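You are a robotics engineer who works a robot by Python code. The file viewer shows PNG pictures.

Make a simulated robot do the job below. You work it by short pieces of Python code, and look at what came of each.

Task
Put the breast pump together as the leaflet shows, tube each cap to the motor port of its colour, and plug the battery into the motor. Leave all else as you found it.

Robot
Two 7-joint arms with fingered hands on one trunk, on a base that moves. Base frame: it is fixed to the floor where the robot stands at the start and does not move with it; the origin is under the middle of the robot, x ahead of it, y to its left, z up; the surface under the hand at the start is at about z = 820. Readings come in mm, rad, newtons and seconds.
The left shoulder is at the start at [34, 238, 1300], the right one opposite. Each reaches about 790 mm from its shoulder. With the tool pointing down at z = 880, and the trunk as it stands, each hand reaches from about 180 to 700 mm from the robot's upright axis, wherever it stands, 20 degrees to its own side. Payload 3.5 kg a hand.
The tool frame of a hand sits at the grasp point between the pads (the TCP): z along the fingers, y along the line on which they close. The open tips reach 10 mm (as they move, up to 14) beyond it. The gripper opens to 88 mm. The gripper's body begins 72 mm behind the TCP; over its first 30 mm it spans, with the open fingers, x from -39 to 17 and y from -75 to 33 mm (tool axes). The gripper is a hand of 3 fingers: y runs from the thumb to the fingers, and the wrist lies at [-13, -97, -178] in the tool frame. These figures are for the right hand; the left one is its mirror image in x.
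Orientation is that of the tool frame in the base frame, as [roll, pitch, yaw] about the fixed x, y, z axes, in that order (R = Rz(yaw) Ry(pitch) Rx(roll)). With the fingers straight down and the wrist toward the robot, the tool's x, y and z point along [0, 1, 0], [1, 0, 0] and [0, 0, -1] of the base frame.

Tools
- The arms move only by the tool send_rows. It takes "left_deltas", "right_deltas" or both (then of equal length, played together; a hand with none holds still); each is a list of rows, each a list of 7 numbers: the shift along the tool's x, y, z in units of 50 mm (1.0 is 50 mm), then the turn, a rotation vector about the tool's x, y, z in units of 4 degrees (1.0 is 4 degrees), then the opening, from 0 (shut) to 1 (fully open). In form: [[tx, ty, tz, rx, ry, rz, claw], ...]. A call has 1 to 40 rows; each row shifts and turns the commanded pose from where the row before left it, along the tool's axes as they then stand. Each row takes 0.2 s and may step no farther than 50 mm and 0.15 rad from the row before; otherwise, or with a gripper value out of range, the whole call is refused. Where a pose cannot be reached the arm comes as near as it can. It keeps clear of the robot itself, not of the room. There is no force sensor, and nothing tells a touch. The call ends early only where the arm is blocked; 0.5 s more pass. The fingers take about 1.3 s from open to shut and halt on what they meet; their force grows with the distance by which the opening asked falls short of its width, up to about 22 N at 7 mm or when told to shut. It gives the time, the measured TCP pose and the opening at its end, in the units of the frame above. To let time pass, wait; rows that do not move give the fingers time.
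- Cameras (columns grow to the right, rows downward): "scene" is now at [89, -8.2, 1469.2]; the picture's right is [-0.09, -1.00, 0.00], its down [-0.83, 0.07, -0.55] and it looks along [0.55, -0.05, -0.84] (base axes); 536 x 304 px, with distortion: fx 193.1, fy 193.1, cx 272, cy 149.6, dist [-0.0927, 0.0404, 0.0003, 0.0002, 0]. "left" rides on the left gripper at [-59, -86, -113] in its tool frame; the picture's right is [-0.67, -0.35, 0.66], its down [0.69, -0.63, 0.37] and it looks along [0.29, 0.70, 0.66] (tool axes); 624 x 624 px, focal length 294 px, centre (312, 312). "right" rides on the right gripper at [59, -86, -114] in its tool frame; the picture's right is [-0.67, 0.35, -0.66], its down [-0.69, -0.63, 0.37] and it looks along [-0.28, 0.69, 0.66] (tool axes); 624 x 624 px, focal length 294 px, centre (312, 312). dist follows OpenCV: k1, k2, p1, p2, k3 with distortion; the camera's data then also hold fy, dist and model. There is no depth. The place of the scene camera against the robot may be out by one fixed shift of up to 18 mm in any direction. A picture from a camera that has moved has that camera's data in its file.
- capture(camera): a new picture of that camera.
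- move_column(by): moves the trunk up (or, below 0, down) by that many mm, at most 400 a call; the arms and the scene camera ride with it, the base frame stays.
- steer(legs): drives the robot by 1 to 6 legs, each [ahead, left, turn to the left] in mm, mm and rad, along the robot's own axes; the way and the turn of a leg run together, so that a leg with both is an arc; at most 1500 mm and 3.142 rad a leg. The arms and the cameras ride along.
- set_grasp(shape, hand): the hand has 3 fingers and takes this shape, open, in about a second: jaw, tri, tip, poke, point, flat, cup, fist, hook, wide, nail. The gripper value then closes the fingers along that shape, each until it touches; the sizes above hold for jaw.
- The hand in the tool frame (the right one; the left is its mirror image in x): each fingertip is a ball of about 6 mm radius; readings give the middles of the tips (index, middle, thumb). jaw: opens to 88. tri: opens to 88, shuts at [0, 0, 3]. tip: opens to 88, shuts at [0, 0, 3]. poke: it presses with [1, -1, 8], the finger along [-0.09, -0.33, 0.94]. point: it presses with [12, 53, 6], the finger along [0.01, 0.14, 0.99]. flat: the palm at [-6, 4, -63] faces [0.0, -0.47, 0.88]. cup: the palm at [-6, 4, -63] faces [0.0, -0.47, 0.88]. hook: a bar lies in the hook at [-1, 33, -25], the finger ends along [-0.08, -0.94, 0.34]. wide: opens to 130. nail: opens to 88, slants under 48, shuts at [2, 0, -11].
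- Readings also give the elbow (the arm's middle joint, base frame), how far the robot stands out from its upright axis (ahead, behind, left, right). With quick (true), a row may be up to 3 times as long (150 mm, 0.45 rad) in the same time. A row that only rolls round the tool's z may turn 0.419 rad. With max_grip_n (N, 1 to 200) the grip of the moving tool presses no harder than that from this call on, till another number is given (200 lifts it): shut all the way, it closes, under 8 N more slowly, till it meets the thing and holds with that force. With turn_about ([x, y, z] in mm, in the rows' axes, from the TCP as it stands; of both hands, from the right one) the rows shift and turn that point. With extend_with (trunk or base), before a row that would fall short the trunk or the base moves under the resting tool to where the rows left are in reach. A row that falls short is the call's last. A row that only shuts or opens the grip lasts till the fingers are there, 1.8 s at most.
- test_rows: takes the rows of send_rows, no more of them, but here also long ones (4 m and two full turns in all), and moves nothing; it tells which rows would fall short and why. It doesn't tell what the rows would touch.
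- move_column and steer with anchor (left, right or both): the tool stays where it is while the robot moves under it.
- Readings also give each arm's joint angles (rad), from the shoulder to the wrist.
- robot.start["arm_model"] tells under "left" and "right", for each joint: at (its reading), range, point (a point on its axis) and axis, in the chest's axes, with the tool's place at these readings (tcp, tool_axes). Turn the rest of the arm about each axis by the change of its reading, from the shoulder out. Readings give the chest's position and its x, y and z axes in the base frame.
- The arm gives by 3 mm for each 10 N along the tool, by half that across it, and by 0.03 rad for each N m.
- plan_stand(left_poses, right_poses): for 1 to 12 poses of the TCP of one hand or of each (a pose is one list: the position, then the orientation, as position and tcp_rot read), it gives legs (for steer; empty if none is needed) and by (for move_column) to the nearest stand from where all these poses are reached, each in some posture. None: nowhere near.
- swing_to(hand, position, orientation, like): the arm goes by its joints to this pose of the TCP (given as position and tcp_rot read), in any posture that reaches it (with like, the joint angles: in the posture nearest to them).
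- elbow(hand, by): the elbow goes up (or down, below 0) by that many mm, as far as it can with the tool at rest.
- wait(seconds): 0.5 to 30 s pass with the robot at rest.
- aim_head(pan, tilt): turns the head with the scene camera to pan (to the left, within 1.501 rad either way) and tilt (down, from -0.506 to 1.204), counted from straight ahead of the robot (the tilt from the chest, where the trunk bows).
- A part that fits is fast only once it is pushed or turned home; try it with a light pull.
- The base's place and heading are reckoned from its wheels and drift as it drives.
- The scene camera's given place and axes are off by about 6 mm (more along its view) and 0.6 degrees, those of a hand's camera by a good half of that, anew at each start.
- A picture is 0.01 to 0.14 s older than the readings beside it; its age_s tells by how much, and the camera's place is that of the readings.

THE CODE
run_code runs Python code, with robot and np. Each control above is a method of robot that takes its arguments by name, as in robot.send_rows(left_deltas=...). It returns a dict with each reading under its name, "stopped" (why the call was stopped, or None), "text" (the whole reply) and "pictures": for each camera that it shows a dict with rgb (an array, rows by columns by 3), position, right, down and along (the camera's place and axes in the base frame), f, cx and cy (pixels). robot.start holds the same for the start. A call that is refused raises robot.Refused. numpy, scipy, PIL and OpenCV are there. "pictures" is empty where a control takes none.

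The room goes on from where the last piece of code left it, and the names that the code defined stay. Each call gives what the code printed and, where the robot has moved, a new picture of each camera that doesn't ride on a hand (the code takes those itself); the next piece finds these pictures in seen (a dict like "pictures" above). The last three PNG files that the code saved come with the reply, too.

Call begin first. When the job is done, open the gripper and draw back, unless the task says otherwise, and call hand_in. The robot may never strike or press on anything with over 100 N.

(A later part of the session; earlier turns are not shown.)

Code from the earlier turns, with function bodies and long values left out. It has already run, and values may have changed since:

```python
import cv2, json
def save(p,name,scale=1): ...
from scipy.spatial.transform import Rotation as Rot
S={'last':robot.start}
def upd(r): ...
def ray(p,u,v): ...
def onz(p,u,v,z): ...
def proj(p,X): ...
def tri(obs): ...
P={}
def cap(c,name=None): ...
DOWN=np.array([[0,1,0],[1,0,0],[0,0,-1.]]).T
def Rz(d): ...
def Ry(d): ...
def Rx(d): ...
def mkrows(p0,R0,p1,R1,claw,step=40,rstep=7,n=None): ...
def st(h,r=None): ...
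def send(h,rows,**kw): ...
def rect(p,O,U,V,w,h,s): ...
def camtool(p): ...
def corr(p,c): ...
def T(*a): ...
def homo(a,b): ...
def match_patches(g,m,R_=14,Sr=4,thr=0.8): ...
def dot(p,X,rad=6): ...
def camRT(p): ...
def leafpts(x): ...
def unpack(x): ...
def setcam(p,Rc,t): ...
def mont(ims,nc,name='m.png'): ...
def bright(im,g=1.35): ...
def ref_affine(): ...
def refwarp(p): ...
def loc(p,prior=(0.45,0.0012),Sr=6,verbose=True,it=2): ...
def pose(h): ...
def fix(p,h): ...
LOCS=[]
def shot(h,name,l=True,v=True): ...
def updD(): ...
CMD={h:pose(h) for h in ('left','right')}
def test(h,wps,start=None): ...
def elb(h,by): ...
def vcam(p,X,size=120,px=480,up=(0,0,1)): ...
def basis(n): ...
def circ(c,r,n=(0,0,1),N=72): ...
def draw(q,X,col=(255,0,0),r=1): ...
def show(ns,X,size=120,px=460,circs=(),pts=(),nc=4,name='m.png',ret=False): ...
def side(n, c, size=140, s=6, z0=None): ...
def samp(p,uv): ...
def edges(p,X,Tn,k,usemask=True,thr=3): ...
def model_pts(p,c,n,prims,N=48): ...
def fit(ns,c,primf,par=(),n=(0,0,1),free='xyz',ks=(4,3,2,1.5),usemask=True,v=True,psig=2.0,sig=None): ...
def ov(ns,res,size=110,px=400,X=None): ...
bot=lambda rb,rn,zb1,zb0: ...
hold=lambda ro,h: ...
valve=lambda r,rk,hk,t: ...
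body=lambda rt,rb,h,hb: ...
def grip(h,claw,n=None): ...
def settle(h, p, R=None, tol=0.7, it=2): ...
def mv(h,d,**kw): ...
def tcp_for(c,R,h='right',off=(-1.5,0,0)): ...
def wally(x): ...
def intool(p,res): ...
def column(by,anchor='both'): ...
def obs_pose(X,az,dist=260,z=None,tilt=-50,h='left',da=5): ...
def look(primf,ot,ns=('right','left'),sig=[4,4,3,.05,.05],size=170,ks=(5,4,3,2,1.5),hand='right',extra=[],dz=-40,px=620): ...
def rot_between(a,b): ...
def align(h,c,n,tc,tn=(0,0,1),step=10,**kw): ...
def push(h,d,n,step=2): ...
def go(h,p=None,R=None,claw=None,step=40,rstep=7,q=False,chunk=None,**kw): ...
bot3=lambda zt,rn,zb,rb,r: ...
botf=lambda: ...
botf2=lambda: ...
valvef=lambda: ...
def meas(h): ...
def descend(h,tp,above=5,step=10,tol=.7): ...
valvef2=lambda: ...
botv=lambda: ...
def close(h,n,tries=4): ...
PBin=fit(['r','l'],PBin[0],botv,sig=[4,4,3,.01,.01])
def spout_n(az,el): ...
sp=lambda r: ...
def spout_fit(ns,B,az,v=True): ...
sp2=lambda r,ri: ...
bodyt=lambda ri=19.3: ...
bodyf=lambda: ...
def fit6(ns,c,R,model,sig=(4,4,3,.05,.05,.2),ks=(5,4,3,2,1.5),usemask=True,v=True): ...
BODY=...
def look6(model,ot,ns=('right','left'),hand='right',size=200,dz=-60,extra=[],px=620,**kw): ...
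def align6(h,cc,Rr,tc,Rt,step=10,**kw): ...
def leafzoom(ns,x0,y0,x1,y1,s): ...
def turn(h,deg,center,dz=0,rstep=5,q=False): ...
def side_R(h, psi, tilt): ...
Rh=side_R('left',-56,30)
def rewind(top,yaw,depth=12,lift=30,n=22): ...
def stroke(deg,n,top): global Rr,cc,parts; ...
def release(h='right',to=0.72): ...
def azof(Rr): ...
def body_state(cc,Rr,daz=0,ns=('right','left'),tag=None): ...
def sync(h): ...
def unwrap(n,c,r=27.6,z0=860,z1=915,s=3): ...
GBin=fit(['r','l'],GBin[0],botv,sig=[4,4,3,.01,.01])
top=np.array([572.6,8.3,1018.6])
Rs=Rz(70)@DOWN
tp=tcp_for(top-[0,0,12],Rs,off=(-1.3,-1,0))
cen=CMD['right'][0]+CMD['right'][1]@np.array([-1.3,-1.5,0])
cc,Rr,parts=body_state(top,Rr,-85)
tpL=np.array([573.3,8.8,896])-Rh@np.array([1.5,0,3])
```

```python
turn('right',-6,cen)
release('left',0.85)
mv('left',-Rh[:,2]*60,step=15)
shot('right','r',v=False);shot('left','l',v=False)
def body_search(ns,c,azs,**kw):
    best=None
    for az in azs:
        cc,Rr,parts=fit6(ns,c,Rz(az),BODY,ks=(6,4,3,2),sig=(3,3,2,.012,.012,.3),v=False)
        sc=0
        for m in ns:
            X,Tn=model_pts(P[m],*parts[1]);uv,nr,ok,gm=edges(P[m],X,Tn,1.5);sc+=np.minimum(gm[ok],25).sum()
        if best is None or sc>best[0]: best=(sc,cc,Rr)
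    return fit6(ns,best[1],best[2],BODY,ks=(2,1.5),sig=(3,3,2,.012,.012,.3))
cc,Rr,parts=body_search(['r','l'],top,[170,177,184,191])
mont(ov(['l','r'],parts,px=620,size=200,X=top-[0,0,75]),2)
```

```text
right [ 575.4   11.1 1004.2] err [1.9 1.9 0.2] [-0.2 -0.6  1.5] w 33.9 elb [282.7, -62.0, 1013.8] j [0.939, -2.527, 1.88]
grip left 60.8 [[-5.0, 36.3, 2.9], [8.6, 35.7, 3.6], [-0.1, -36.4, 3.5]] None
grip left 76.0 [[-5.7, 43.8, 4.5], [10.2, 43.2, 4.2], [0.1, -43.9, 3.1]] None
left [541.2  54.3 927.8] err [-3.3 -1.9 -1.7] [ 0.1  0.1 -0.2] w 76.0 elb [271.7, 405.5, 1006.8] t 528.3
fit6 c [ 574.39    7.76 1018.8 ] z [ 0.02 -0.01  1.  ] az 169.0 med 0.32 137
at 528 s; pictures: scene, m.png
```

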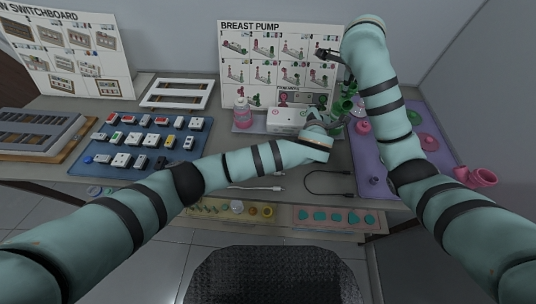

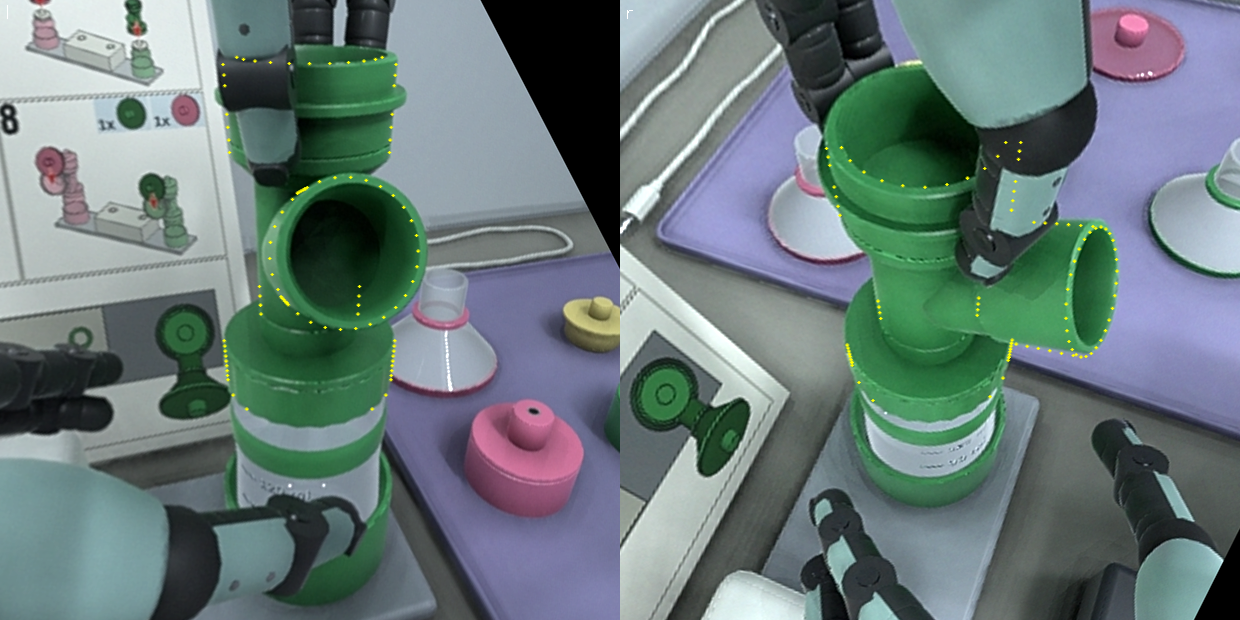

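```python
mv('right',[-0.8,0.8,4],step=2)
turn('right',6.7,cen,rstep=2)
mv('right',[0,0,-4],step=2)
release();mv('right',[0,0,42],step=15)
go('right',[573,9,1052],Rz(25)@DOWN)
shot('right','r',v=False);shot('left','l',v=False)
cc,Rr,parts=body_search(['r','l'],top,[170,177,184])
GBin=fit(['r','l'],GBin[0],botv,sig=[4,4,3,.01,.01]);print('gap',cc[2]-GBin[0][2])
GBODY=(cc,Rr)
mont(ov(['l','r'],parts,px=620,size=200,X=top-[0,0,75]),2)
mont([unwrap(n,GBin[0]) for n in ['l','r']],1,'n.png')
```

```text
right [ 574.8   10.8 1009. ] err [2.1 0.8 1. ] [-0.1 -0.3  0.3] w 35.0 elb [284.2, -56.7, 1014.8] t 529.2
right [ 574.1   10.3 1006.5] err [ 1.5  0.1 -1.5] [-0.3 -0.3  0.2] w 34.5 elb [284.1, -74.4, 1015.8] j [0.976, -2.478, 1.787]
right [ 573.3    9.9 1003.6] err [ 0.7 -0.3 -0.4] [-0.2 -0.3  0.2] w 34.4 elb [280.8, -78.5, 1015.8] t 531.1
grip right 48.5 [[4.8, 30.1, 3.2], [-9.3, 30.1, 4.2], [-0.2, -31.0, 2.4]] None
grip right 62.4 [[5.5, 37.0, 2.5], [-9.1, 38.0, 4.0], [-0.4, -37.8, 1.7]] None
right [ 572.9   12.6 1046.4] err [0.3 2.4 0.4] [0.1 0.  0.6] w 62.4 elb [294.8, -55.0, 1027.6] t 535.3
right [ 573.1    9.3 1053.2] err [0.1 0.3 1.2] [0.1 0.  0.5] w 62.4 elb [284.3, -127.4, 1046.5] t 537.5
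fit6 c [ 571.58    9.82 1018.26] z [ 0.02 -0.01  1.  ] az 173.3 med 0.28 194
fit c [572.02   9.55 927.84] n [-0. -0.  1.] par [] med 0.29 118
gap 90.42660570267128
at 537 s; pictures: scene, m.png, n.png
```

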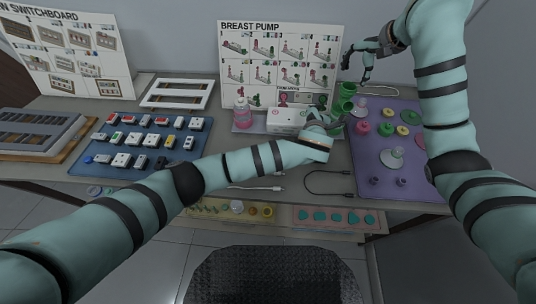

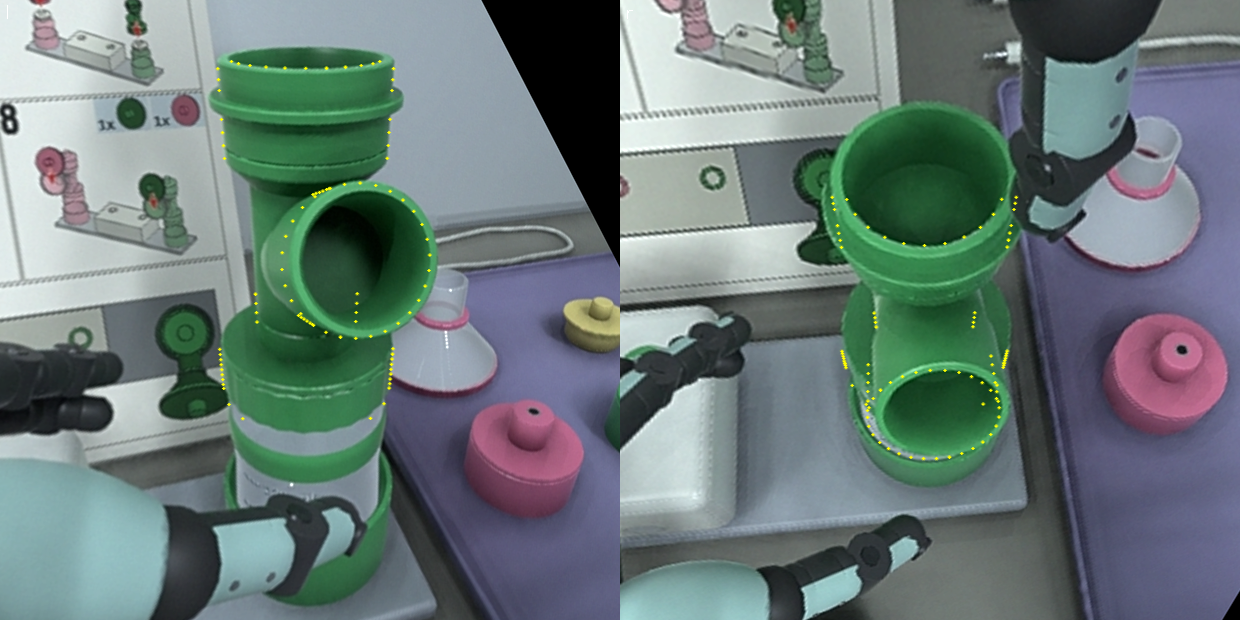

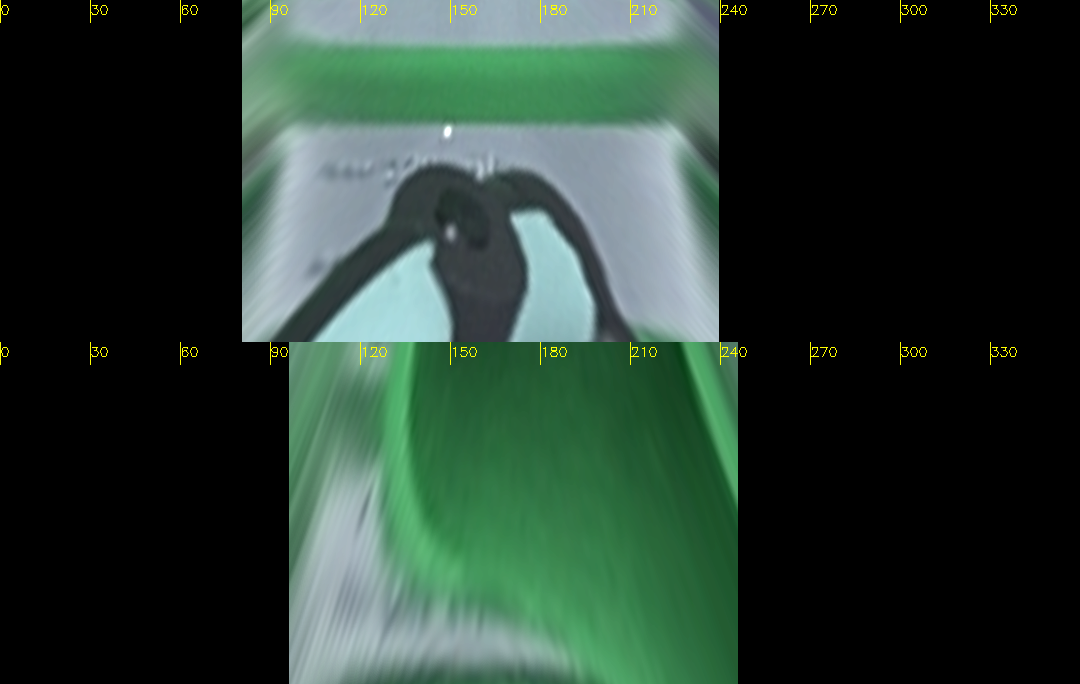

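```python
top=np.array([572.0,9.6,1018.3])
tpL=np.array([572.3,9.5,896])-Rh@np.array([1.5,0,3])
mv('left',tpL-meas('left'),step=10);settle('left',tpL)
Rs=Rz(50)@DOWN;tp=tcp_for(top-[0,0,12],Rs,off=(-1.3,-1,0))
go('right',[tp[0],tp[1],top[2]+28],Rs)
descend('right',tp);close('right',200)
close('left',200)
cen=CMD['right'][0]+CMD['right'][1]@np.array([-1.3,-1.5,0])
for i in range(4):
    turn('right',-8,cen);print('   left',S['last']['left_width'],np.round(np.degrees(Rot.from_matrix(pose('left')[1]@CMD['left'][1].T).as_rotvec()),1))
    shot('right','r',v=False);shot('left','l',v=False);cc,Rr,parts=body_search(['r','l'],top,[150,158,166,174])
release('left',0.85)
mv('left',-Rh[:,2]*75,step=15)
shot('right','r',v=False);shot('left','l',v=False)
cc,Rr,parts=body_search(['r','l'],top,[142,150,158,166,174])
GBin=fit(['r','l'],GBin[0],botv,sig=[4,4,3,.01,.01]);print('gap',cc[2]-GBin[0][2])
mont(ov(['l','r'],parts,px=620,size=200,X=top-[0,0,75]),2)
mont([unwrap(n,GBin[0]) for n in ['l','r']],1,'n.png')
```

```text
left [572.6  12.9 900.7] err [-1.7 -0.4  0.6] [ 0.1  0.1 -0.2] w 76.0 elb [280.9, 346.7, 1045.7] t 539.3
settle left [-0.9  0.3  0.8] cmd-off [1.5 1.8 0.6]
right [ 573.    12.3 1048.6] err [1.4 1.1 2.3] [-0.1  0.3  0.6] w 62.4 elb [295.3, -124.4, 1056.8] t 541.4
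descend err [0.3 0.1 0.7]
grip right 34.8 [[4.8, 24.2, 3.5], [-8.9, 22.3, 3.0], [0.4, -26.9, 2.7]] None
closed right 35.4 [[4.8, 24.2, 3.5], [-9.3, 21.6, 3.6], [0.4, -26.9, 2.7]]
grip left 45.0 [[-3.9, 28.4, 3.2], [8.9, 30.3, 2.8], [0.2, -31.3, 2.9]] None
closed left 44.6 [[-3.9, 28.4, 3.2], [8.9, 30.3, 2.8], [0.2, -31.3, 2.9]]
right [ 572.8   12.  1005.1] err [ 2.   1.9 -0.4] [ 0.2 -0.2  0.9] w 34.5 elb [270.6, -118.3, 1023.8] j [1.51, -2.026, 0.326]
   left 44.7 [ 0.1  0.  -0.4]
fit6 c [ 571.53   10.66 1020.24] z [-0.02  0.02  1.  ] az 174.9 med 0.4 138
right [ 573.    11.1 1006.8] err [1.9 1.  1.3] [ 0.4 -0.5  0.9] w 33.5 elb [265.9, -120.4, 1019.9] j [1.419, -2.002, 0.454]
   left 44.4 [ 0.   0.2 -1. ]
fit6 c [ 573.22    8.88 1019.26] z [0.01 0.   1.  ] az 173.0 med 0.49 158
right [ 574.4   11.6 1007.4] err [3.  1.6 1.9] [ 0.3 -0.4  1.3] w 32.8 elb [266.2, -117.0, 1015.9] j [1.332, -2.002, 0.595]
   left 44.3 [-0.   0.2 -1.1]
fit6 c [ 575.17    9.37 1017.48] z [0.03 0.01 1.  ] az 171.7 med 0.37 138
right [ 572.5   11.3 1006.7] err [0.9 1.4 1.2] [ 0.2 -0.3  1.2] w 32.2 elb [266.4, -110.2, 1013.0] j [1.237, -2.037, 0.744]
   left 44.0 [ 0.   0.1 -1.1]
fit6 c [ 572.18   10.52 1019.14] z [-0.    0.04  1.  ] az 174.4 med 0.43 109
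grip left 57.8 [[-5.4, 34.9, 3.7], [9.1, 34.8, 4.2], [0.4, -36.1, 2.1]] None
grip left 74.9 [[-4.6, 44.1, 2.3], [9.1, 43.0, 4.2], [-0.3, -44.4, 2.2]] None
left [534.5  65.9 936.7] err [-2.  -0.8 -0.2] [ 0.1  0.1 -0.2] w 74.9 elb [263.1, 416.9, 994.2] t 557.8
fit6 c [ 573.85    8.19 1017.12] z [-0.    0.02  1.  ] az 164.7 med 0.34 127
fit c [571.4    8.59 929.91] n [-0.    0.02  1.  ] par [] med 0.45 97
gap 87.2085418318079
at 558 s; pictures: scene, m.png, n.png
```

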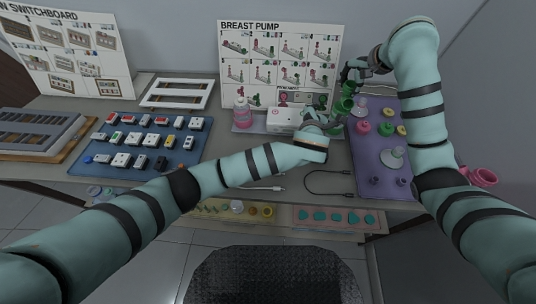

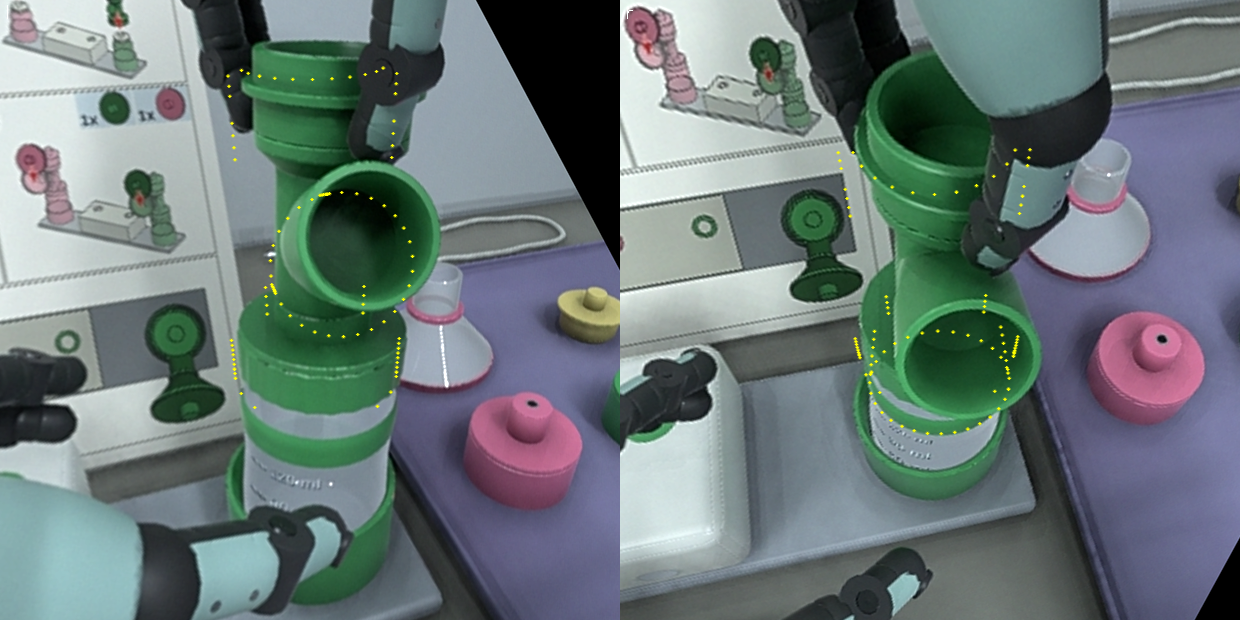

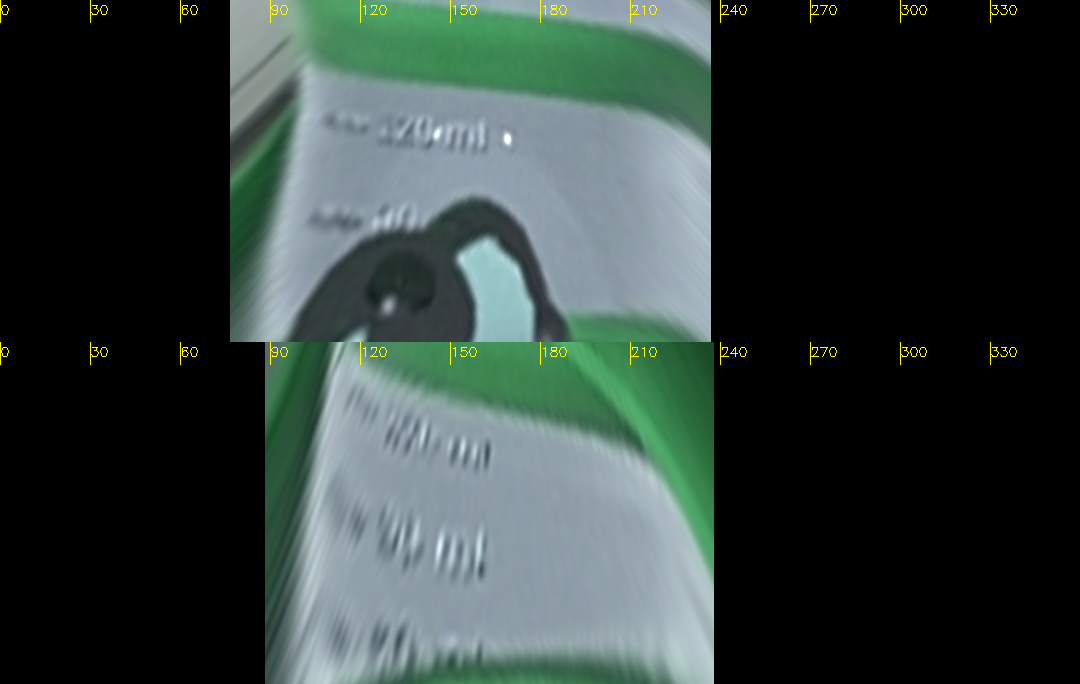

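```python
mv('right',[0,3,-5],step=2)
release();mv('right',[0,0,45],step=15)
go('right',[573,9,1052],Rz(25)@DOWN)
shot('right','r',v=False);shot('left','l',v=False)
cc,Rr,parts=body_search(['r','l'],top,[160,168,176,184])
GBin=fit(['r','l'],[573,9,927.5],botv,sig=[4,4,3,.01,.01]);print('gap',cc[2]-GBin[0][2])
GBODY=(cc,Rr)
mont(ov(['l','r'],parts+[GBin],px=620,size=200,X=top-[0,0,75]),2)
```

```text
right [ 573.1   15.  1005.2] err [1.5 2.1 4.7] [ 0.2 -0.2  0.6] w 33.6 elb [264.7, -109.3, 1007.8] t 558.9
grip right 47.4 [[5.0, 29.0, 2.9], [-8.9, 30.2, 5.3], [0.1, -31.9, 2.4]] None
grip right 62.1 [[4.8, 36.5, 2.7], [-10.6, 38.4, 4.3], [-0.7, -37.9, 3.2]] None
right [ 575.    14.5 1047.6] err [3.4 1.6 2.1] [0.1 0.1 0.6] w 62.1 elb [289.1, -113.0, 1034.7] t 563.2
right [ 575.1   10.  1054.9] err [2.1 1.  2.9] [0.3 0.1 0.7] w 62.1 elb [290.0, -116.0, 1044.6] t 564.0
fit6 c [ 572.13    8.62 1018.68] z [-0.  0.  1.] az 166.3 med 0.4 205
fit c [572.4    8.85 928.34] n [-0.    0.01  1.  ] par [] med 0.32 131
gap 90.3405738983937
at 564 s; pictures: scene, m.png
```

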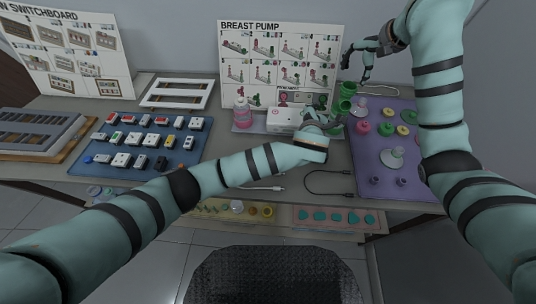

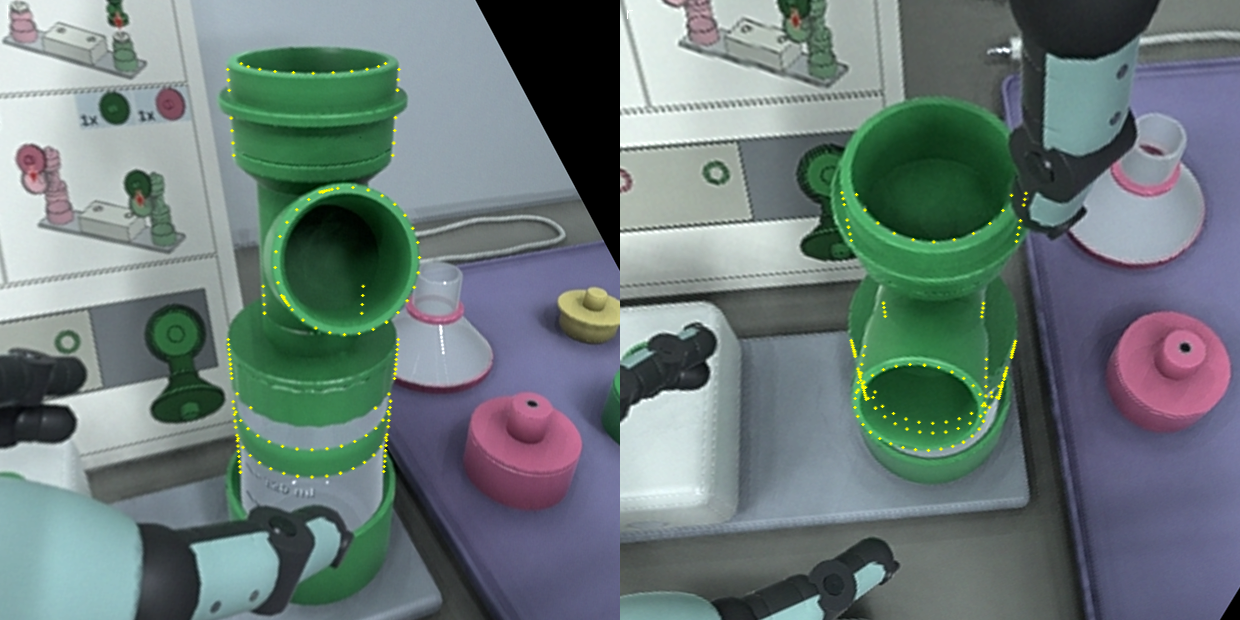

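```python
mv('left',-Rh[:,2]*70+[0,0,20],step=25)
go('left',[430,300,1060],Rz(-50)@Ry(-45)@DOWN,claw=1.0)
mv('right',[-30,-20,30])
go('right',[470,-130,1060],Rz(0)@DOWN)
sync('right')
Rg=Rz(-35)@DOWN
c=np.array([340,-338.6,923.7]);tp=tcp_for(c-[0,0,12],Rg,off=(-1.3,-.5,0))
go('right',[400,-250,1010],Rz(-25)@DOWN);shot('right','a0',l=False)
go('right',tp+[0,0,75],Rg,step=25);shot('right','a1',l=False)
go('right',tp+[0,0,35],Rg,step=20);p=shot('right','a',l=False)
print(S['last']['stands out'])
cc,Rr,parts=body_search(['a','a0','a1','m2'],c,[15,24,33]);print(intool(p,(cc,Rr[:,2])))
mont(ov(['a0','a1','a'],parts,px=600,size=170,X=cc-[0,0,30]),3)
```

```text
left [502.3 114.9 991. ] err [-0.2 -2.1 -0.9] [ 0.1  0.1 -0.2] w 74.9 elb [253.7, 455.8, 978.0] t 565.9
left [ 428.   299.  1060.4] err [-2.  -1.   0.4] [0.1 0.1 0.3] w 87.3 elb [206.0, 714.0, 1182.8] t 569.5
right [ 546.7   -8.3 1084.5] err [3.7 2.7 2.5] [0.2 0.2 0.5] w 62.2 elb [281.0, -140.8, 1051.6] t 570.4
right [ 474.3 -131.1 1060.7] err [ 4.3 -1.1  0.7] [ 0.1 -0.1  0.5] w 62.2 elb [194.1, -214.8, 1027.1] t 572.9
sync right [ 4.1 -0.1  0.1]
right [ 399.5 -249.3 1013. ] err [-0.5  0.7  3. ] [0.  0.1 0.4] w 62.2 elb [97.1, -235.5, 990.3] t 574.9
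right [ 340.4 -337.9  987.9] err [-0.7 -0.1  1.2] [-0.1  0.   0.5] w 62.2 elb [43.5, -226.7, 979.1] t 577.0
right [ 339.9 -337.9  948.6] err [-1.2 -0.1  1.9] [-0.1  0.   0.5] w 62.2 elb [36.0, -203.2, 957.2] t 577.8
[469.0, 230.0, 558.0, 609.0]
fit6 c [ 340.65 -338.38  923.12] z [ 0.   -0.01  1.  ] az 25.6 med 0.34 362
(array([-0.64,  0.81, 25.07]), array([-0.  ,  0.01, -1.  ]))
at 578 s; pictures: scene, m.png
```

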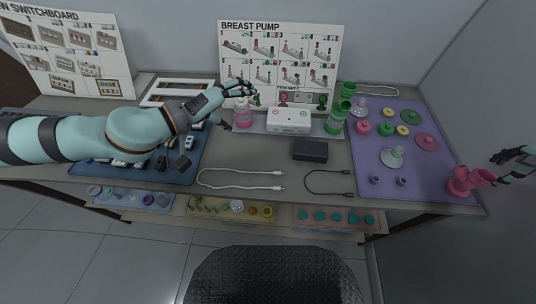

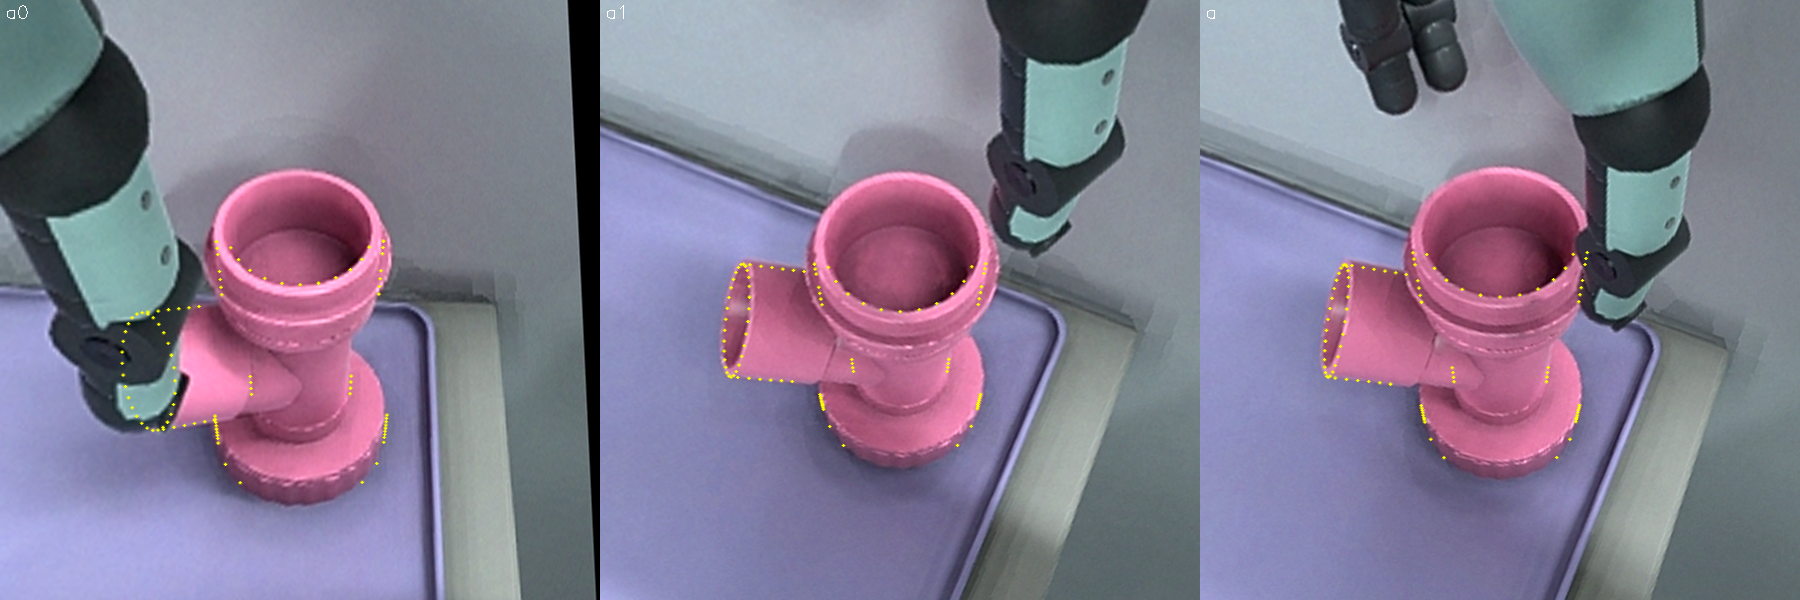

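```python
c=cc.copy();c[2]=923.7
descend('right',tcp_for(c-[0,0,12],Rg,off=(-1.3,-.5,0)))
close('right',15)
mv('right',[0,0,14],step=5)
mv('right',[10,15,80],step=25)
go('right',[410,-150,1050],Rz(-10)@DOWN,step=30)
go('right',[420,40,1070],Rz(25)@DOWN,step=30)
go('left',[420,400,1100],Rz(-30)@Ry(-35)@DOWN)
def odo():
    x,y,th=S['last']['robot x, y, heading'];return np.array([x,y,0.]),Rot.from_rotvec([0,0,th]).as_matrix()
def drive(legs):
    r=upd(robot.steer(legs=legs));print('steer',r['robot x, y, heading'],r['stopped'])
    for h in CMD:
        q=fix(cap(h),h);CMD[h]=((q['tcpc'][0]+q['tcp'][0])/2,q['tcpc'][1])
    LOCS.clear();S['prior']=(10,.03);S['Sr']=14
def reg():
    updD();S['prior']=(0.6,.0012);S['Sr']=6
drive([[0,250,0]])
shot('right','r');shot('left','l')
mont([bright(P['r']['rgb']),bright(P['l']['rgb'],1.2)],2)
```

```text
descend err [-0.6  0.2 -0.7]
grip right 37.7 [[4.7, 23.4, 2.7], [-8.7, 23.6, 2.9], [-0.1, -28.2, 2.0]] None
closed right 37.6 [[4.7, 23.4, 2.7], [-8.9, 22.7, 2.9], [-0.1, -28.2, 2.0]]
right [ 341.8 -335.5  927. ] err [-0.2  1.8  3.4] [-0.2 -0.1  0.3] w 37.5 elb [31.5, -195.3, 950.1] t 583.2
right [ 353.5 -323.6 1005.7] err [ 1.4 -1.3  2.1] [-0.1  0.1  0.5] w 37.5 elb [65.3, -229.0, 979.2] t 584.7
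right [ 408.1 -150.5 1051. ] err [-1.9 -0.5  1. ] [ 0.1 -0.1  0.7] w 37.0 elb [129.8, -256.3, 1032.0] t 587.8
right [ 419.5   43.2 1073.7] err [-0.5  3.2  3.7] [-0.2  0.4  0.5] w 37.0 elb [239.3, -192.8, 1050.8] t 590.7
left [ 420.7  368.3 1087.8] err [  0.7 -31.7 -12.2] [-1.8 -2.  -5.8] w 87.3 elb [129.3, 695.9, 1027.6] t 592.3
steer [-3.8, 474.6, 0.007] None
loc 32 dt [-0.32  0.28  0.76] dr [-0.11 -0.05 -0.12] rms 0.036
loc 132 dt [-0.83  0.08 -0.95] dr [ 0.04 -0.06 -0.17] rms 0.046
at 595 s; pictures: scene, m.png
```

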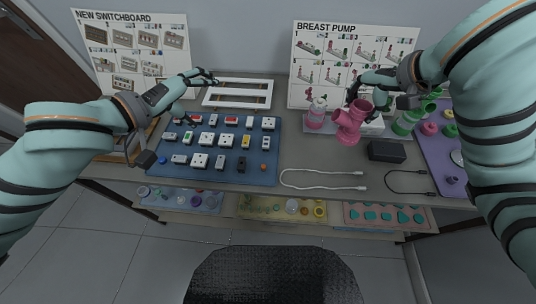

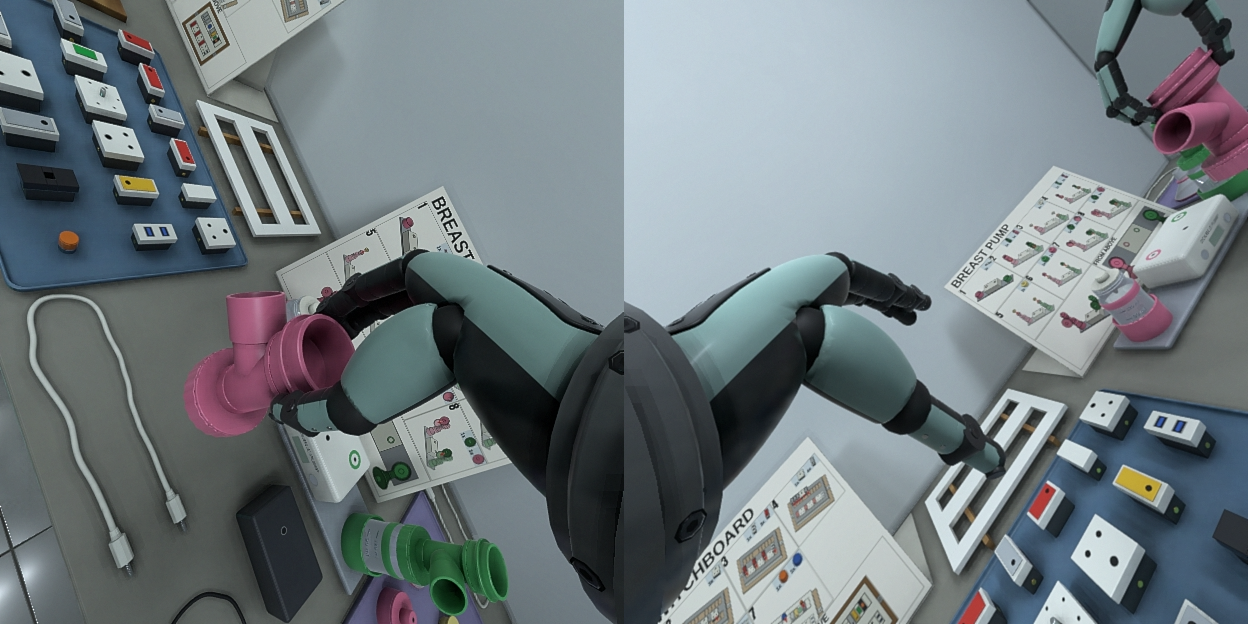

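```python
_go=go
def go(h,p=None,R=None,**kw):
    r=_go(h,p,R,**kw);p1,R1=pose(h)
    if np.linalg.norm(p1-CMD[h][0])>14 or Rot.from_matrix(R1@CMD[h][1].T).magnitude()>0.06:
        print('!!SHORT',r['text'].split('\n')[-3:]);CMD[h]=pose(h);raise RuntimeError('short')
    return r
go('left',*obs_pose([597,328,940],-62,dist=290,z=965))
Rp=Rz(60)@DOWN
tp=tcp_for([597.1,328,931+100+16-14],Rp,off=(-1,-1,0))
go('right',tp+[0,0,25],Rp,step=25,rstep=5)
go('right',tp,Rp,step=8)
shot('right','r');shot('left','l');reg();shot('right','r');shot('left','l')
t,R=P['r']['best']
cc,Rr,parts=fit6(['r','l'],t+R@[-1,-1,-14],Rz(120.6),BODY,ks=(10,8,6,4,3,2,1.5));print('bottom',cc-100*Rr[:,2])
OT6=(R.T@(cc-t),R.T@Rr)
PBin=fit(['r','l'],PBin[0],botv,sig=[4,4,3,.01,.01])
mont(ov(['r','l'],parts+[PBin],px=620,size=200,X=cc-[0,0,70]),2)
```

```text
left [587.7 496.7 954.8] err [ 0.3 -0.5 -1.8] [ 0.1 -0.   0. ] w 87.3 elb [300.6, 853.1, 1120.4] t 596.8
right [ 597.8  330.5 1058.9] err [1.  1.1 0.9] [ 0.2 -0.2  0.2] w 36.0 elb [324.7, 198.2, 1071.7] t 599.0
right [ 597.6  330.4 1033.1] err [0.8 1.  0.1] [ 0.1 -0.3  0.1] w 36.7 elb [313.0, 203.1, 1058.9] t 600.2
loc 30 dt [ 0.02 -0.02 -0.15] dr [-0.12 -0.03 -0.19] rms 0.048
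loc 64 dt [-2.74  0.    0.38] dr [ 0.13 -0.08 -0.21] rms 0.049
D yaw -0.17162009064281086 t [-2.34  1.24  0.  ] resid [[ 1.08 -0.03  0.76]
 [-0.45 -0.35 -0.95]
 [ 1.52  0.24 -0.15]
 [-2.15  0.14  0.38]]
loc 30 dt [ 1.34 -0.14 -0.08] dr [-0.08 -0.03  0.04] rms 0.04
loc 64 dt [-1.81  0.12  0.25] dr [ 0.1  -0.08 -0.06] rms 0.05
fit6 c [ 598.16  327.12 1048.84] z [0.07 0.   1.  ] az 119.0 med 0.26 194
bottom [590.86 326.88 949.11]
fit c [596.65 328.84 927.7 ] n [-0.    0.01  1.  ] par [] med 0.26 151
at 600 s; pictures: scene, m.png
```

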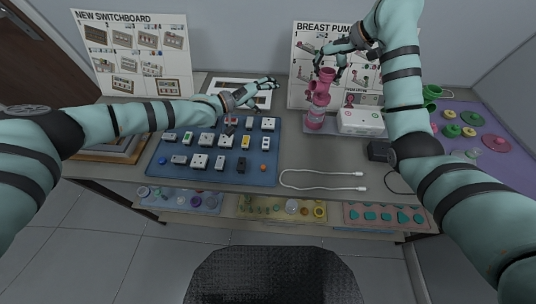

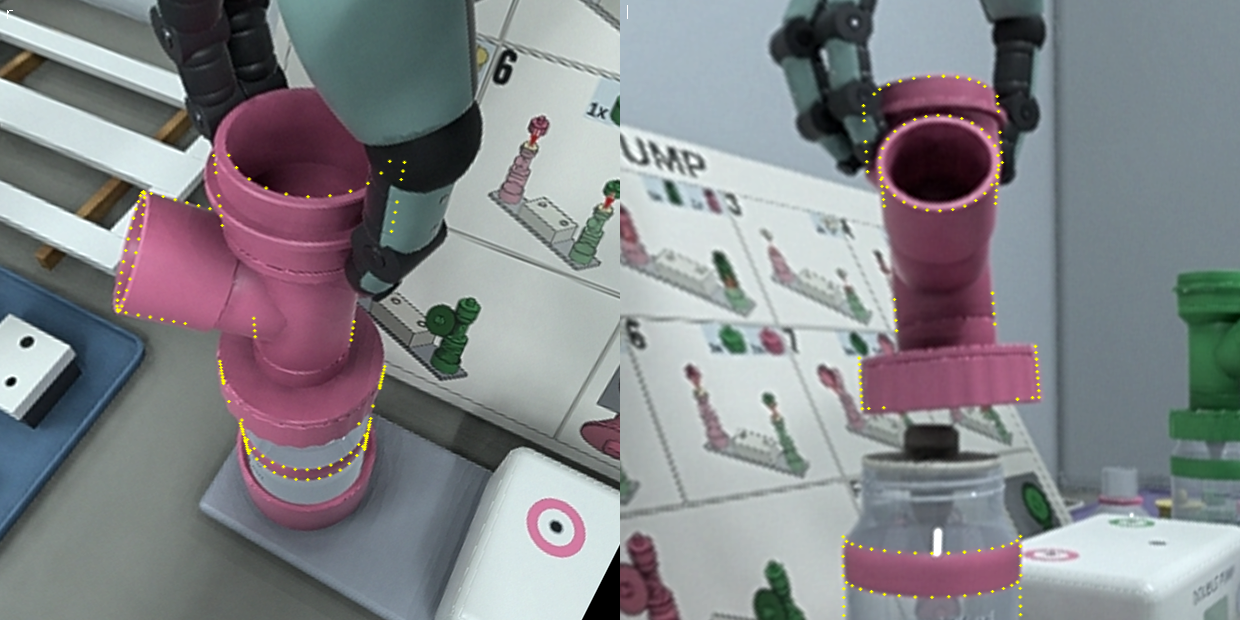

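```python
PBc=np.array([596.8,328.6])
def place_bottom(cc,Rr,target,frac=.5,L=100,step=5):
    b=cc-L*Rr[:,2];rv=Rot.from_matrix(rot_between(Rr[:,2],[0,0,1])).as_rotvec()*frac;Rd=Rot.from_rotvec(rv).as_matrix();p0,R0=CMD['right']
    return go('right',np.array(target)+Rd@(p0-b),Rd@R0,step=step,rstep=1.5)
place_bottom(cc,Rr,[*PBc,938])
cc,Rr,OT6=look6(BODY,OT6,extra=[PBin]);print('bottom',cc-100*Rr[:,2])
```

```text
right [ 598.7  331.6 1021.7] err [ 0.5  1.2 -0.3] [-0.   0.   0.2] w 36.7 elb [307.1, 205.6, 1051.4] t 601.2
loc 29 dt [0.58 0.09 0.69] dr [-0.1  -0.04  0.06] rms 0.044
loc 62 dt [-1.93  0.12  0.29] dr [ 0.1  -0.08 -0.07] rms 0.05
fit6 c [ 600.31  328.22 1038.04] z [0.05 0.   1.  ] az 119.1 med 0.27 209
intool [ -2.54  -0.27 -16.08] tcp [ 598.79  329.74 1021.9 ] cmd [ 598.25  330.44 1022.  ]
bottom [595.72 328.14 938.14]
at 601 s; pictures: scene, m.png
```

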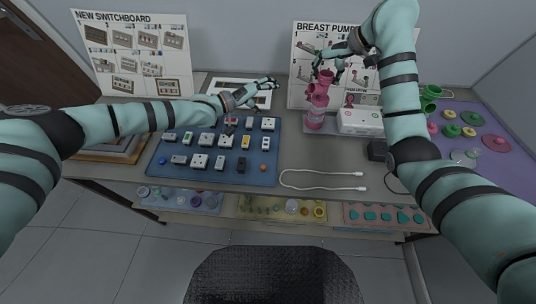

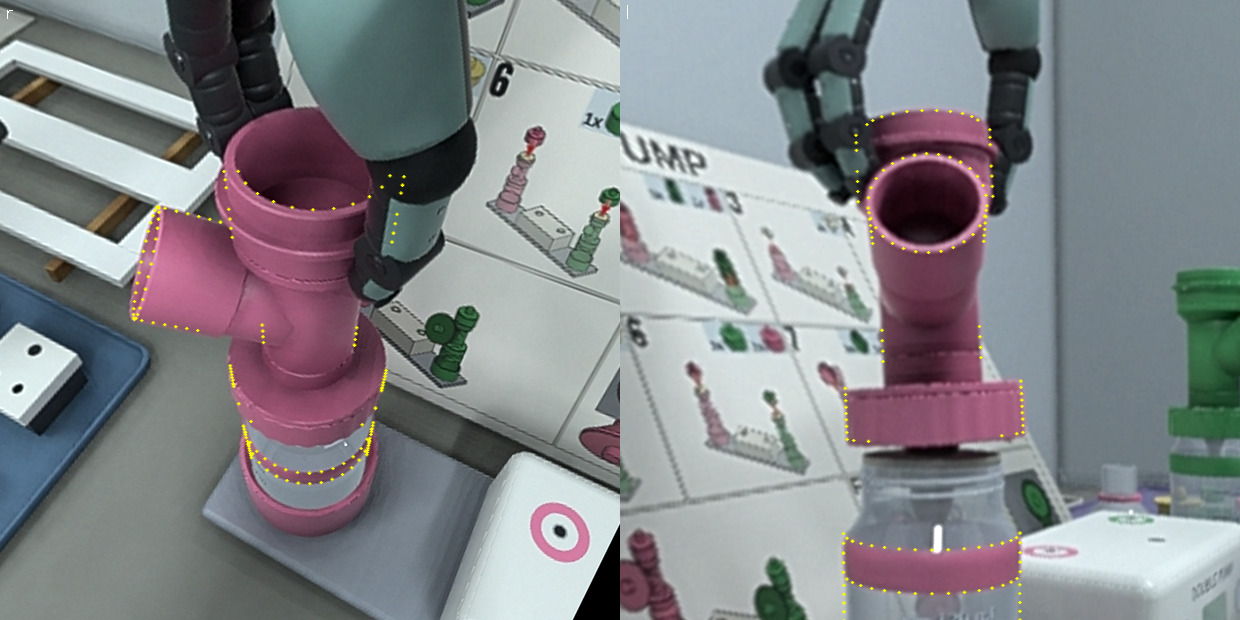

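```python
mv('right',[0.8,0.3,-2],step=3)
push('right',[0,0,-1],3,step=3)
mv('right',[-3,0,-1],step=2)
push('right',[0,0,-1],4,step=1.5)
cc,Rr,OT6=look6(BODY,OT6,extra=[PBin]);print('bottom',cc-100*Rr[:,2])
```

```text
right [ 600.5  330.1 1021. ] err [ 1.5 -0.6  1. ] [-0.   0.1  0.1] w 36.8 elb [310.4, 206.2, 1051.9] t 601.7
[ 599.1  330.  1018.2] lag 1.2 e [ 0.  -0.7  1.2] w 36.5
[ 600.4  329.6 1014.7] lag 0.7 e [ 1.3 -1.1  0.7] w 36.5
[ 599.8  329.5 1011.9] lag 0.9 e [ 0.7 -1.3  0.9] w 36.5
right [ 596.7  331.8 1011.5] err [0.7 1.  1.5] [-0.1  0.1  0.1] w 36.6 elb [305.3, 204.7, 1042.7] t 604.0
[ 596.4  330.4 1008.6] lag 0.1 e [ 0.4 -0.3  0.1] w 36.6
[ 596.6  330.7 1008.2] lag 1.2 e [ 0.6 -0.   1.2] w 36.4
[ 596.6  331.3 1008.3] lag 2.8 e [0.6 0.5 2.8] w 36.1
[ 596.5  330.4 1008.4] lag 4.3 e [ 0.5 -0.4  4.3] w 36.1
loc 25 dt [0.58 0.42 0.22] dr [-0.02 -0.02  0.05] rms 0.035
loc 59 dt [-0.22 -0.04  0.47] dr [ 0.09 -0.08  0.03] rms 0.05
fit6 c [ 597.76  328.68 1024.85] z [0.01 0.01 1.  ] az 118.6 med 0.28 216
intool [ -2.37  -0.41 -16.75] tcp [ 596.5   330.26 1008.05] cmd [ 596.05  330.74 1004.  ]
bottom [596.63 328.07 924.86]
at 606 s; pictures: scene, m.png
```

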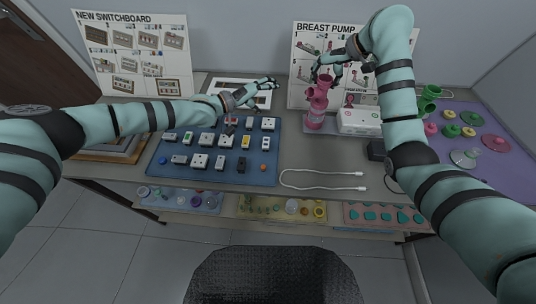

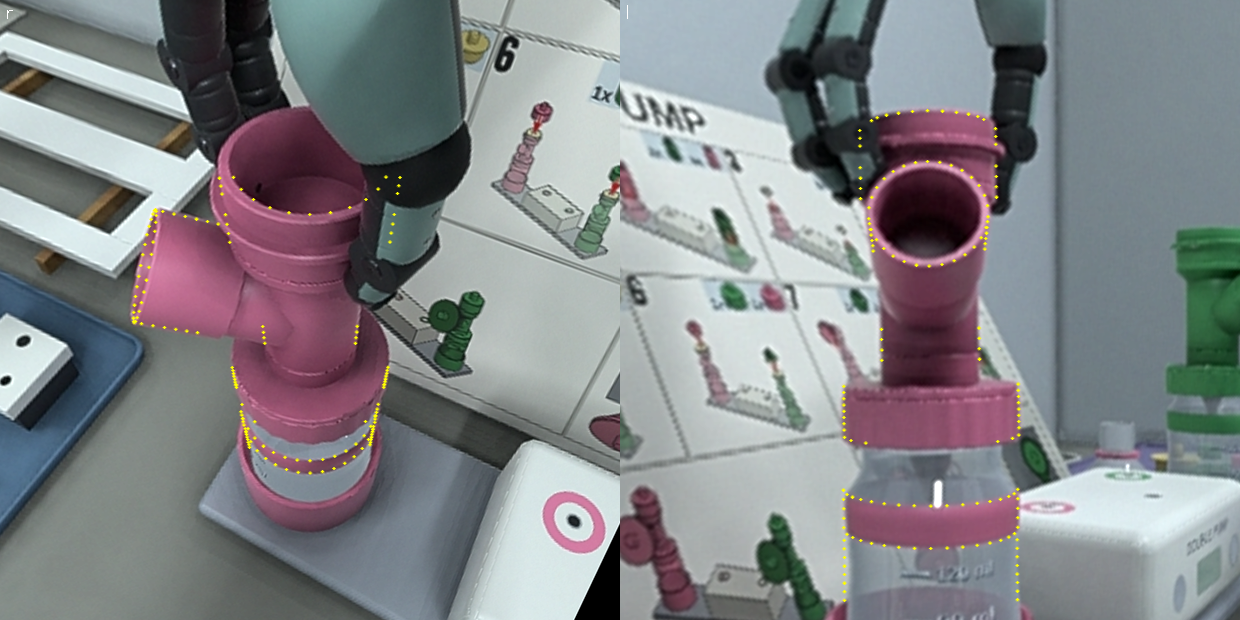

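```python
tpL=np.array([596.8,328.6,896])-Rh@np.array([1.5,0,3])
go('left',[490,500,990],None)
go('left',tpL-Rh[:,2]*150+[0,0,5],Rh,claw=0.88)
go('left',tpL-Rh[:,2]*70,Rh,step=20)
settle('left',tpL-Rh[:,2]*70)
mv('left',tpL-meas('left'),step=10);settle('left',tpL)
close('left',18)
top=np.array([597,328.6,1024.5])
mv('right',[0,0,2],q=True)
test('right',[(CMD['right'][0],Rz(5)@DOWN),(CMD['right'][0],Rz(-50)@DOWN)])
stroke(-27,4,top)
```

```text
left [487.7 498.7 988.7] err [-2.3 -1.3 -1.3] [ 0.  -0.2 -0.2] w 87.3 elb [194.9, 888.7, 1006.5] t 607.6
left [522.6 436.5 977.7] err [-0.6 -1.3 -1.1] [ 0.1 -0.1 -0.1] w 80.0 elb [208.9, 737.6, 949.5] t 612.9
left [563.8 379.9 932.5] err [ 1.9 -0.5 -1.3] [ 0.1 -0.1 -0.1] w 80.0 elb [235.0, 694.8, 965.2] t 614.5
settle left [ 0.4  0.2 -1. ] cmd-off [0.4 1.1 0.8]
left [595.9 330.3 900.2] err [ 0.7 -0.9  0. ] [ 0.1 -0.1 -0.1] w 80.0 elb [257.0, 645.9, 997.4] t 617.4
settle left [0.  0.2 0. ] cmd-off [-0.4  0.9  1.3]
grip left 53.3 [[-4.7, 30.5, 6.1], [10.3, 31.6, 4.0], [-0.3, -30.4, 3.1]] None
closed left 53.3 [[-4.7, 30.5, 6.1], [10.3, 31.6, 4.0], [-0.3, -30.4, 3.1]]
4 rows: every row is in reach
right [ 599.4  328.8 1008. ] err [ 2.4 -1.9  2.3] [ 0.  -0.2  0.2] w 35.5 elb [287.0, 207.8, 1020.8] j [1.133, -2.004, 0.424]
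fit6 c [ 597.87  327.57 1024.77] z [ 0.   -0.01  1.  ] az 93.7 med 0.37 161
   daz -24.8 left 53.1 [ 0.3 -0.2 -0.1]
right [ 599.8  328.6 1007.7] err [ 2.  -1.6  2.3] [-0.1 -0.3 -0.1] w 35.3 elb [282.3, 213.8, 1013.2] j [0.874, -2.058, 0.955]
fit6 c [ 598.19  328.15 1024.06] z [ 0. -0.  1.] az 64.9 med 0.28 177
   daz -28.9 left 53.1 [ 0.3 -0.2 -0.1]
right [ 600.   328.7 1006.8] err [ 1.7 -0.7  1.7] [ 0.1 -0.3  0.2] w 35.3 elb [294.5, 225.3, 1027.1] j [0.789, -2.274, 1.552]
fit6 c [ 600.17  327.39 1024.22] z [ 0.02 -0.01  1.  ] az 39.2 med 0.48 173
   daz -25.6 left 53.0 [ 0.2 -0.2 -0.1]
right [ 600.   328.6 1006.4] err [1.6 0.1 1.6] [-0.  -0.2  0.1] w 35.3 elb [301.8, 279.4, 1041.4] j [0.616, -2.539, 2.016]
fit6 c [ 600.16  327.51 1024.03] z [ 0.02 -0.01  1.  ] az 13.0 med 0.38 153
   daz -26.2 left 53.0 [ 0.2 -0.1 -0.1]
at 628 s; pictures: scene, m.png
```

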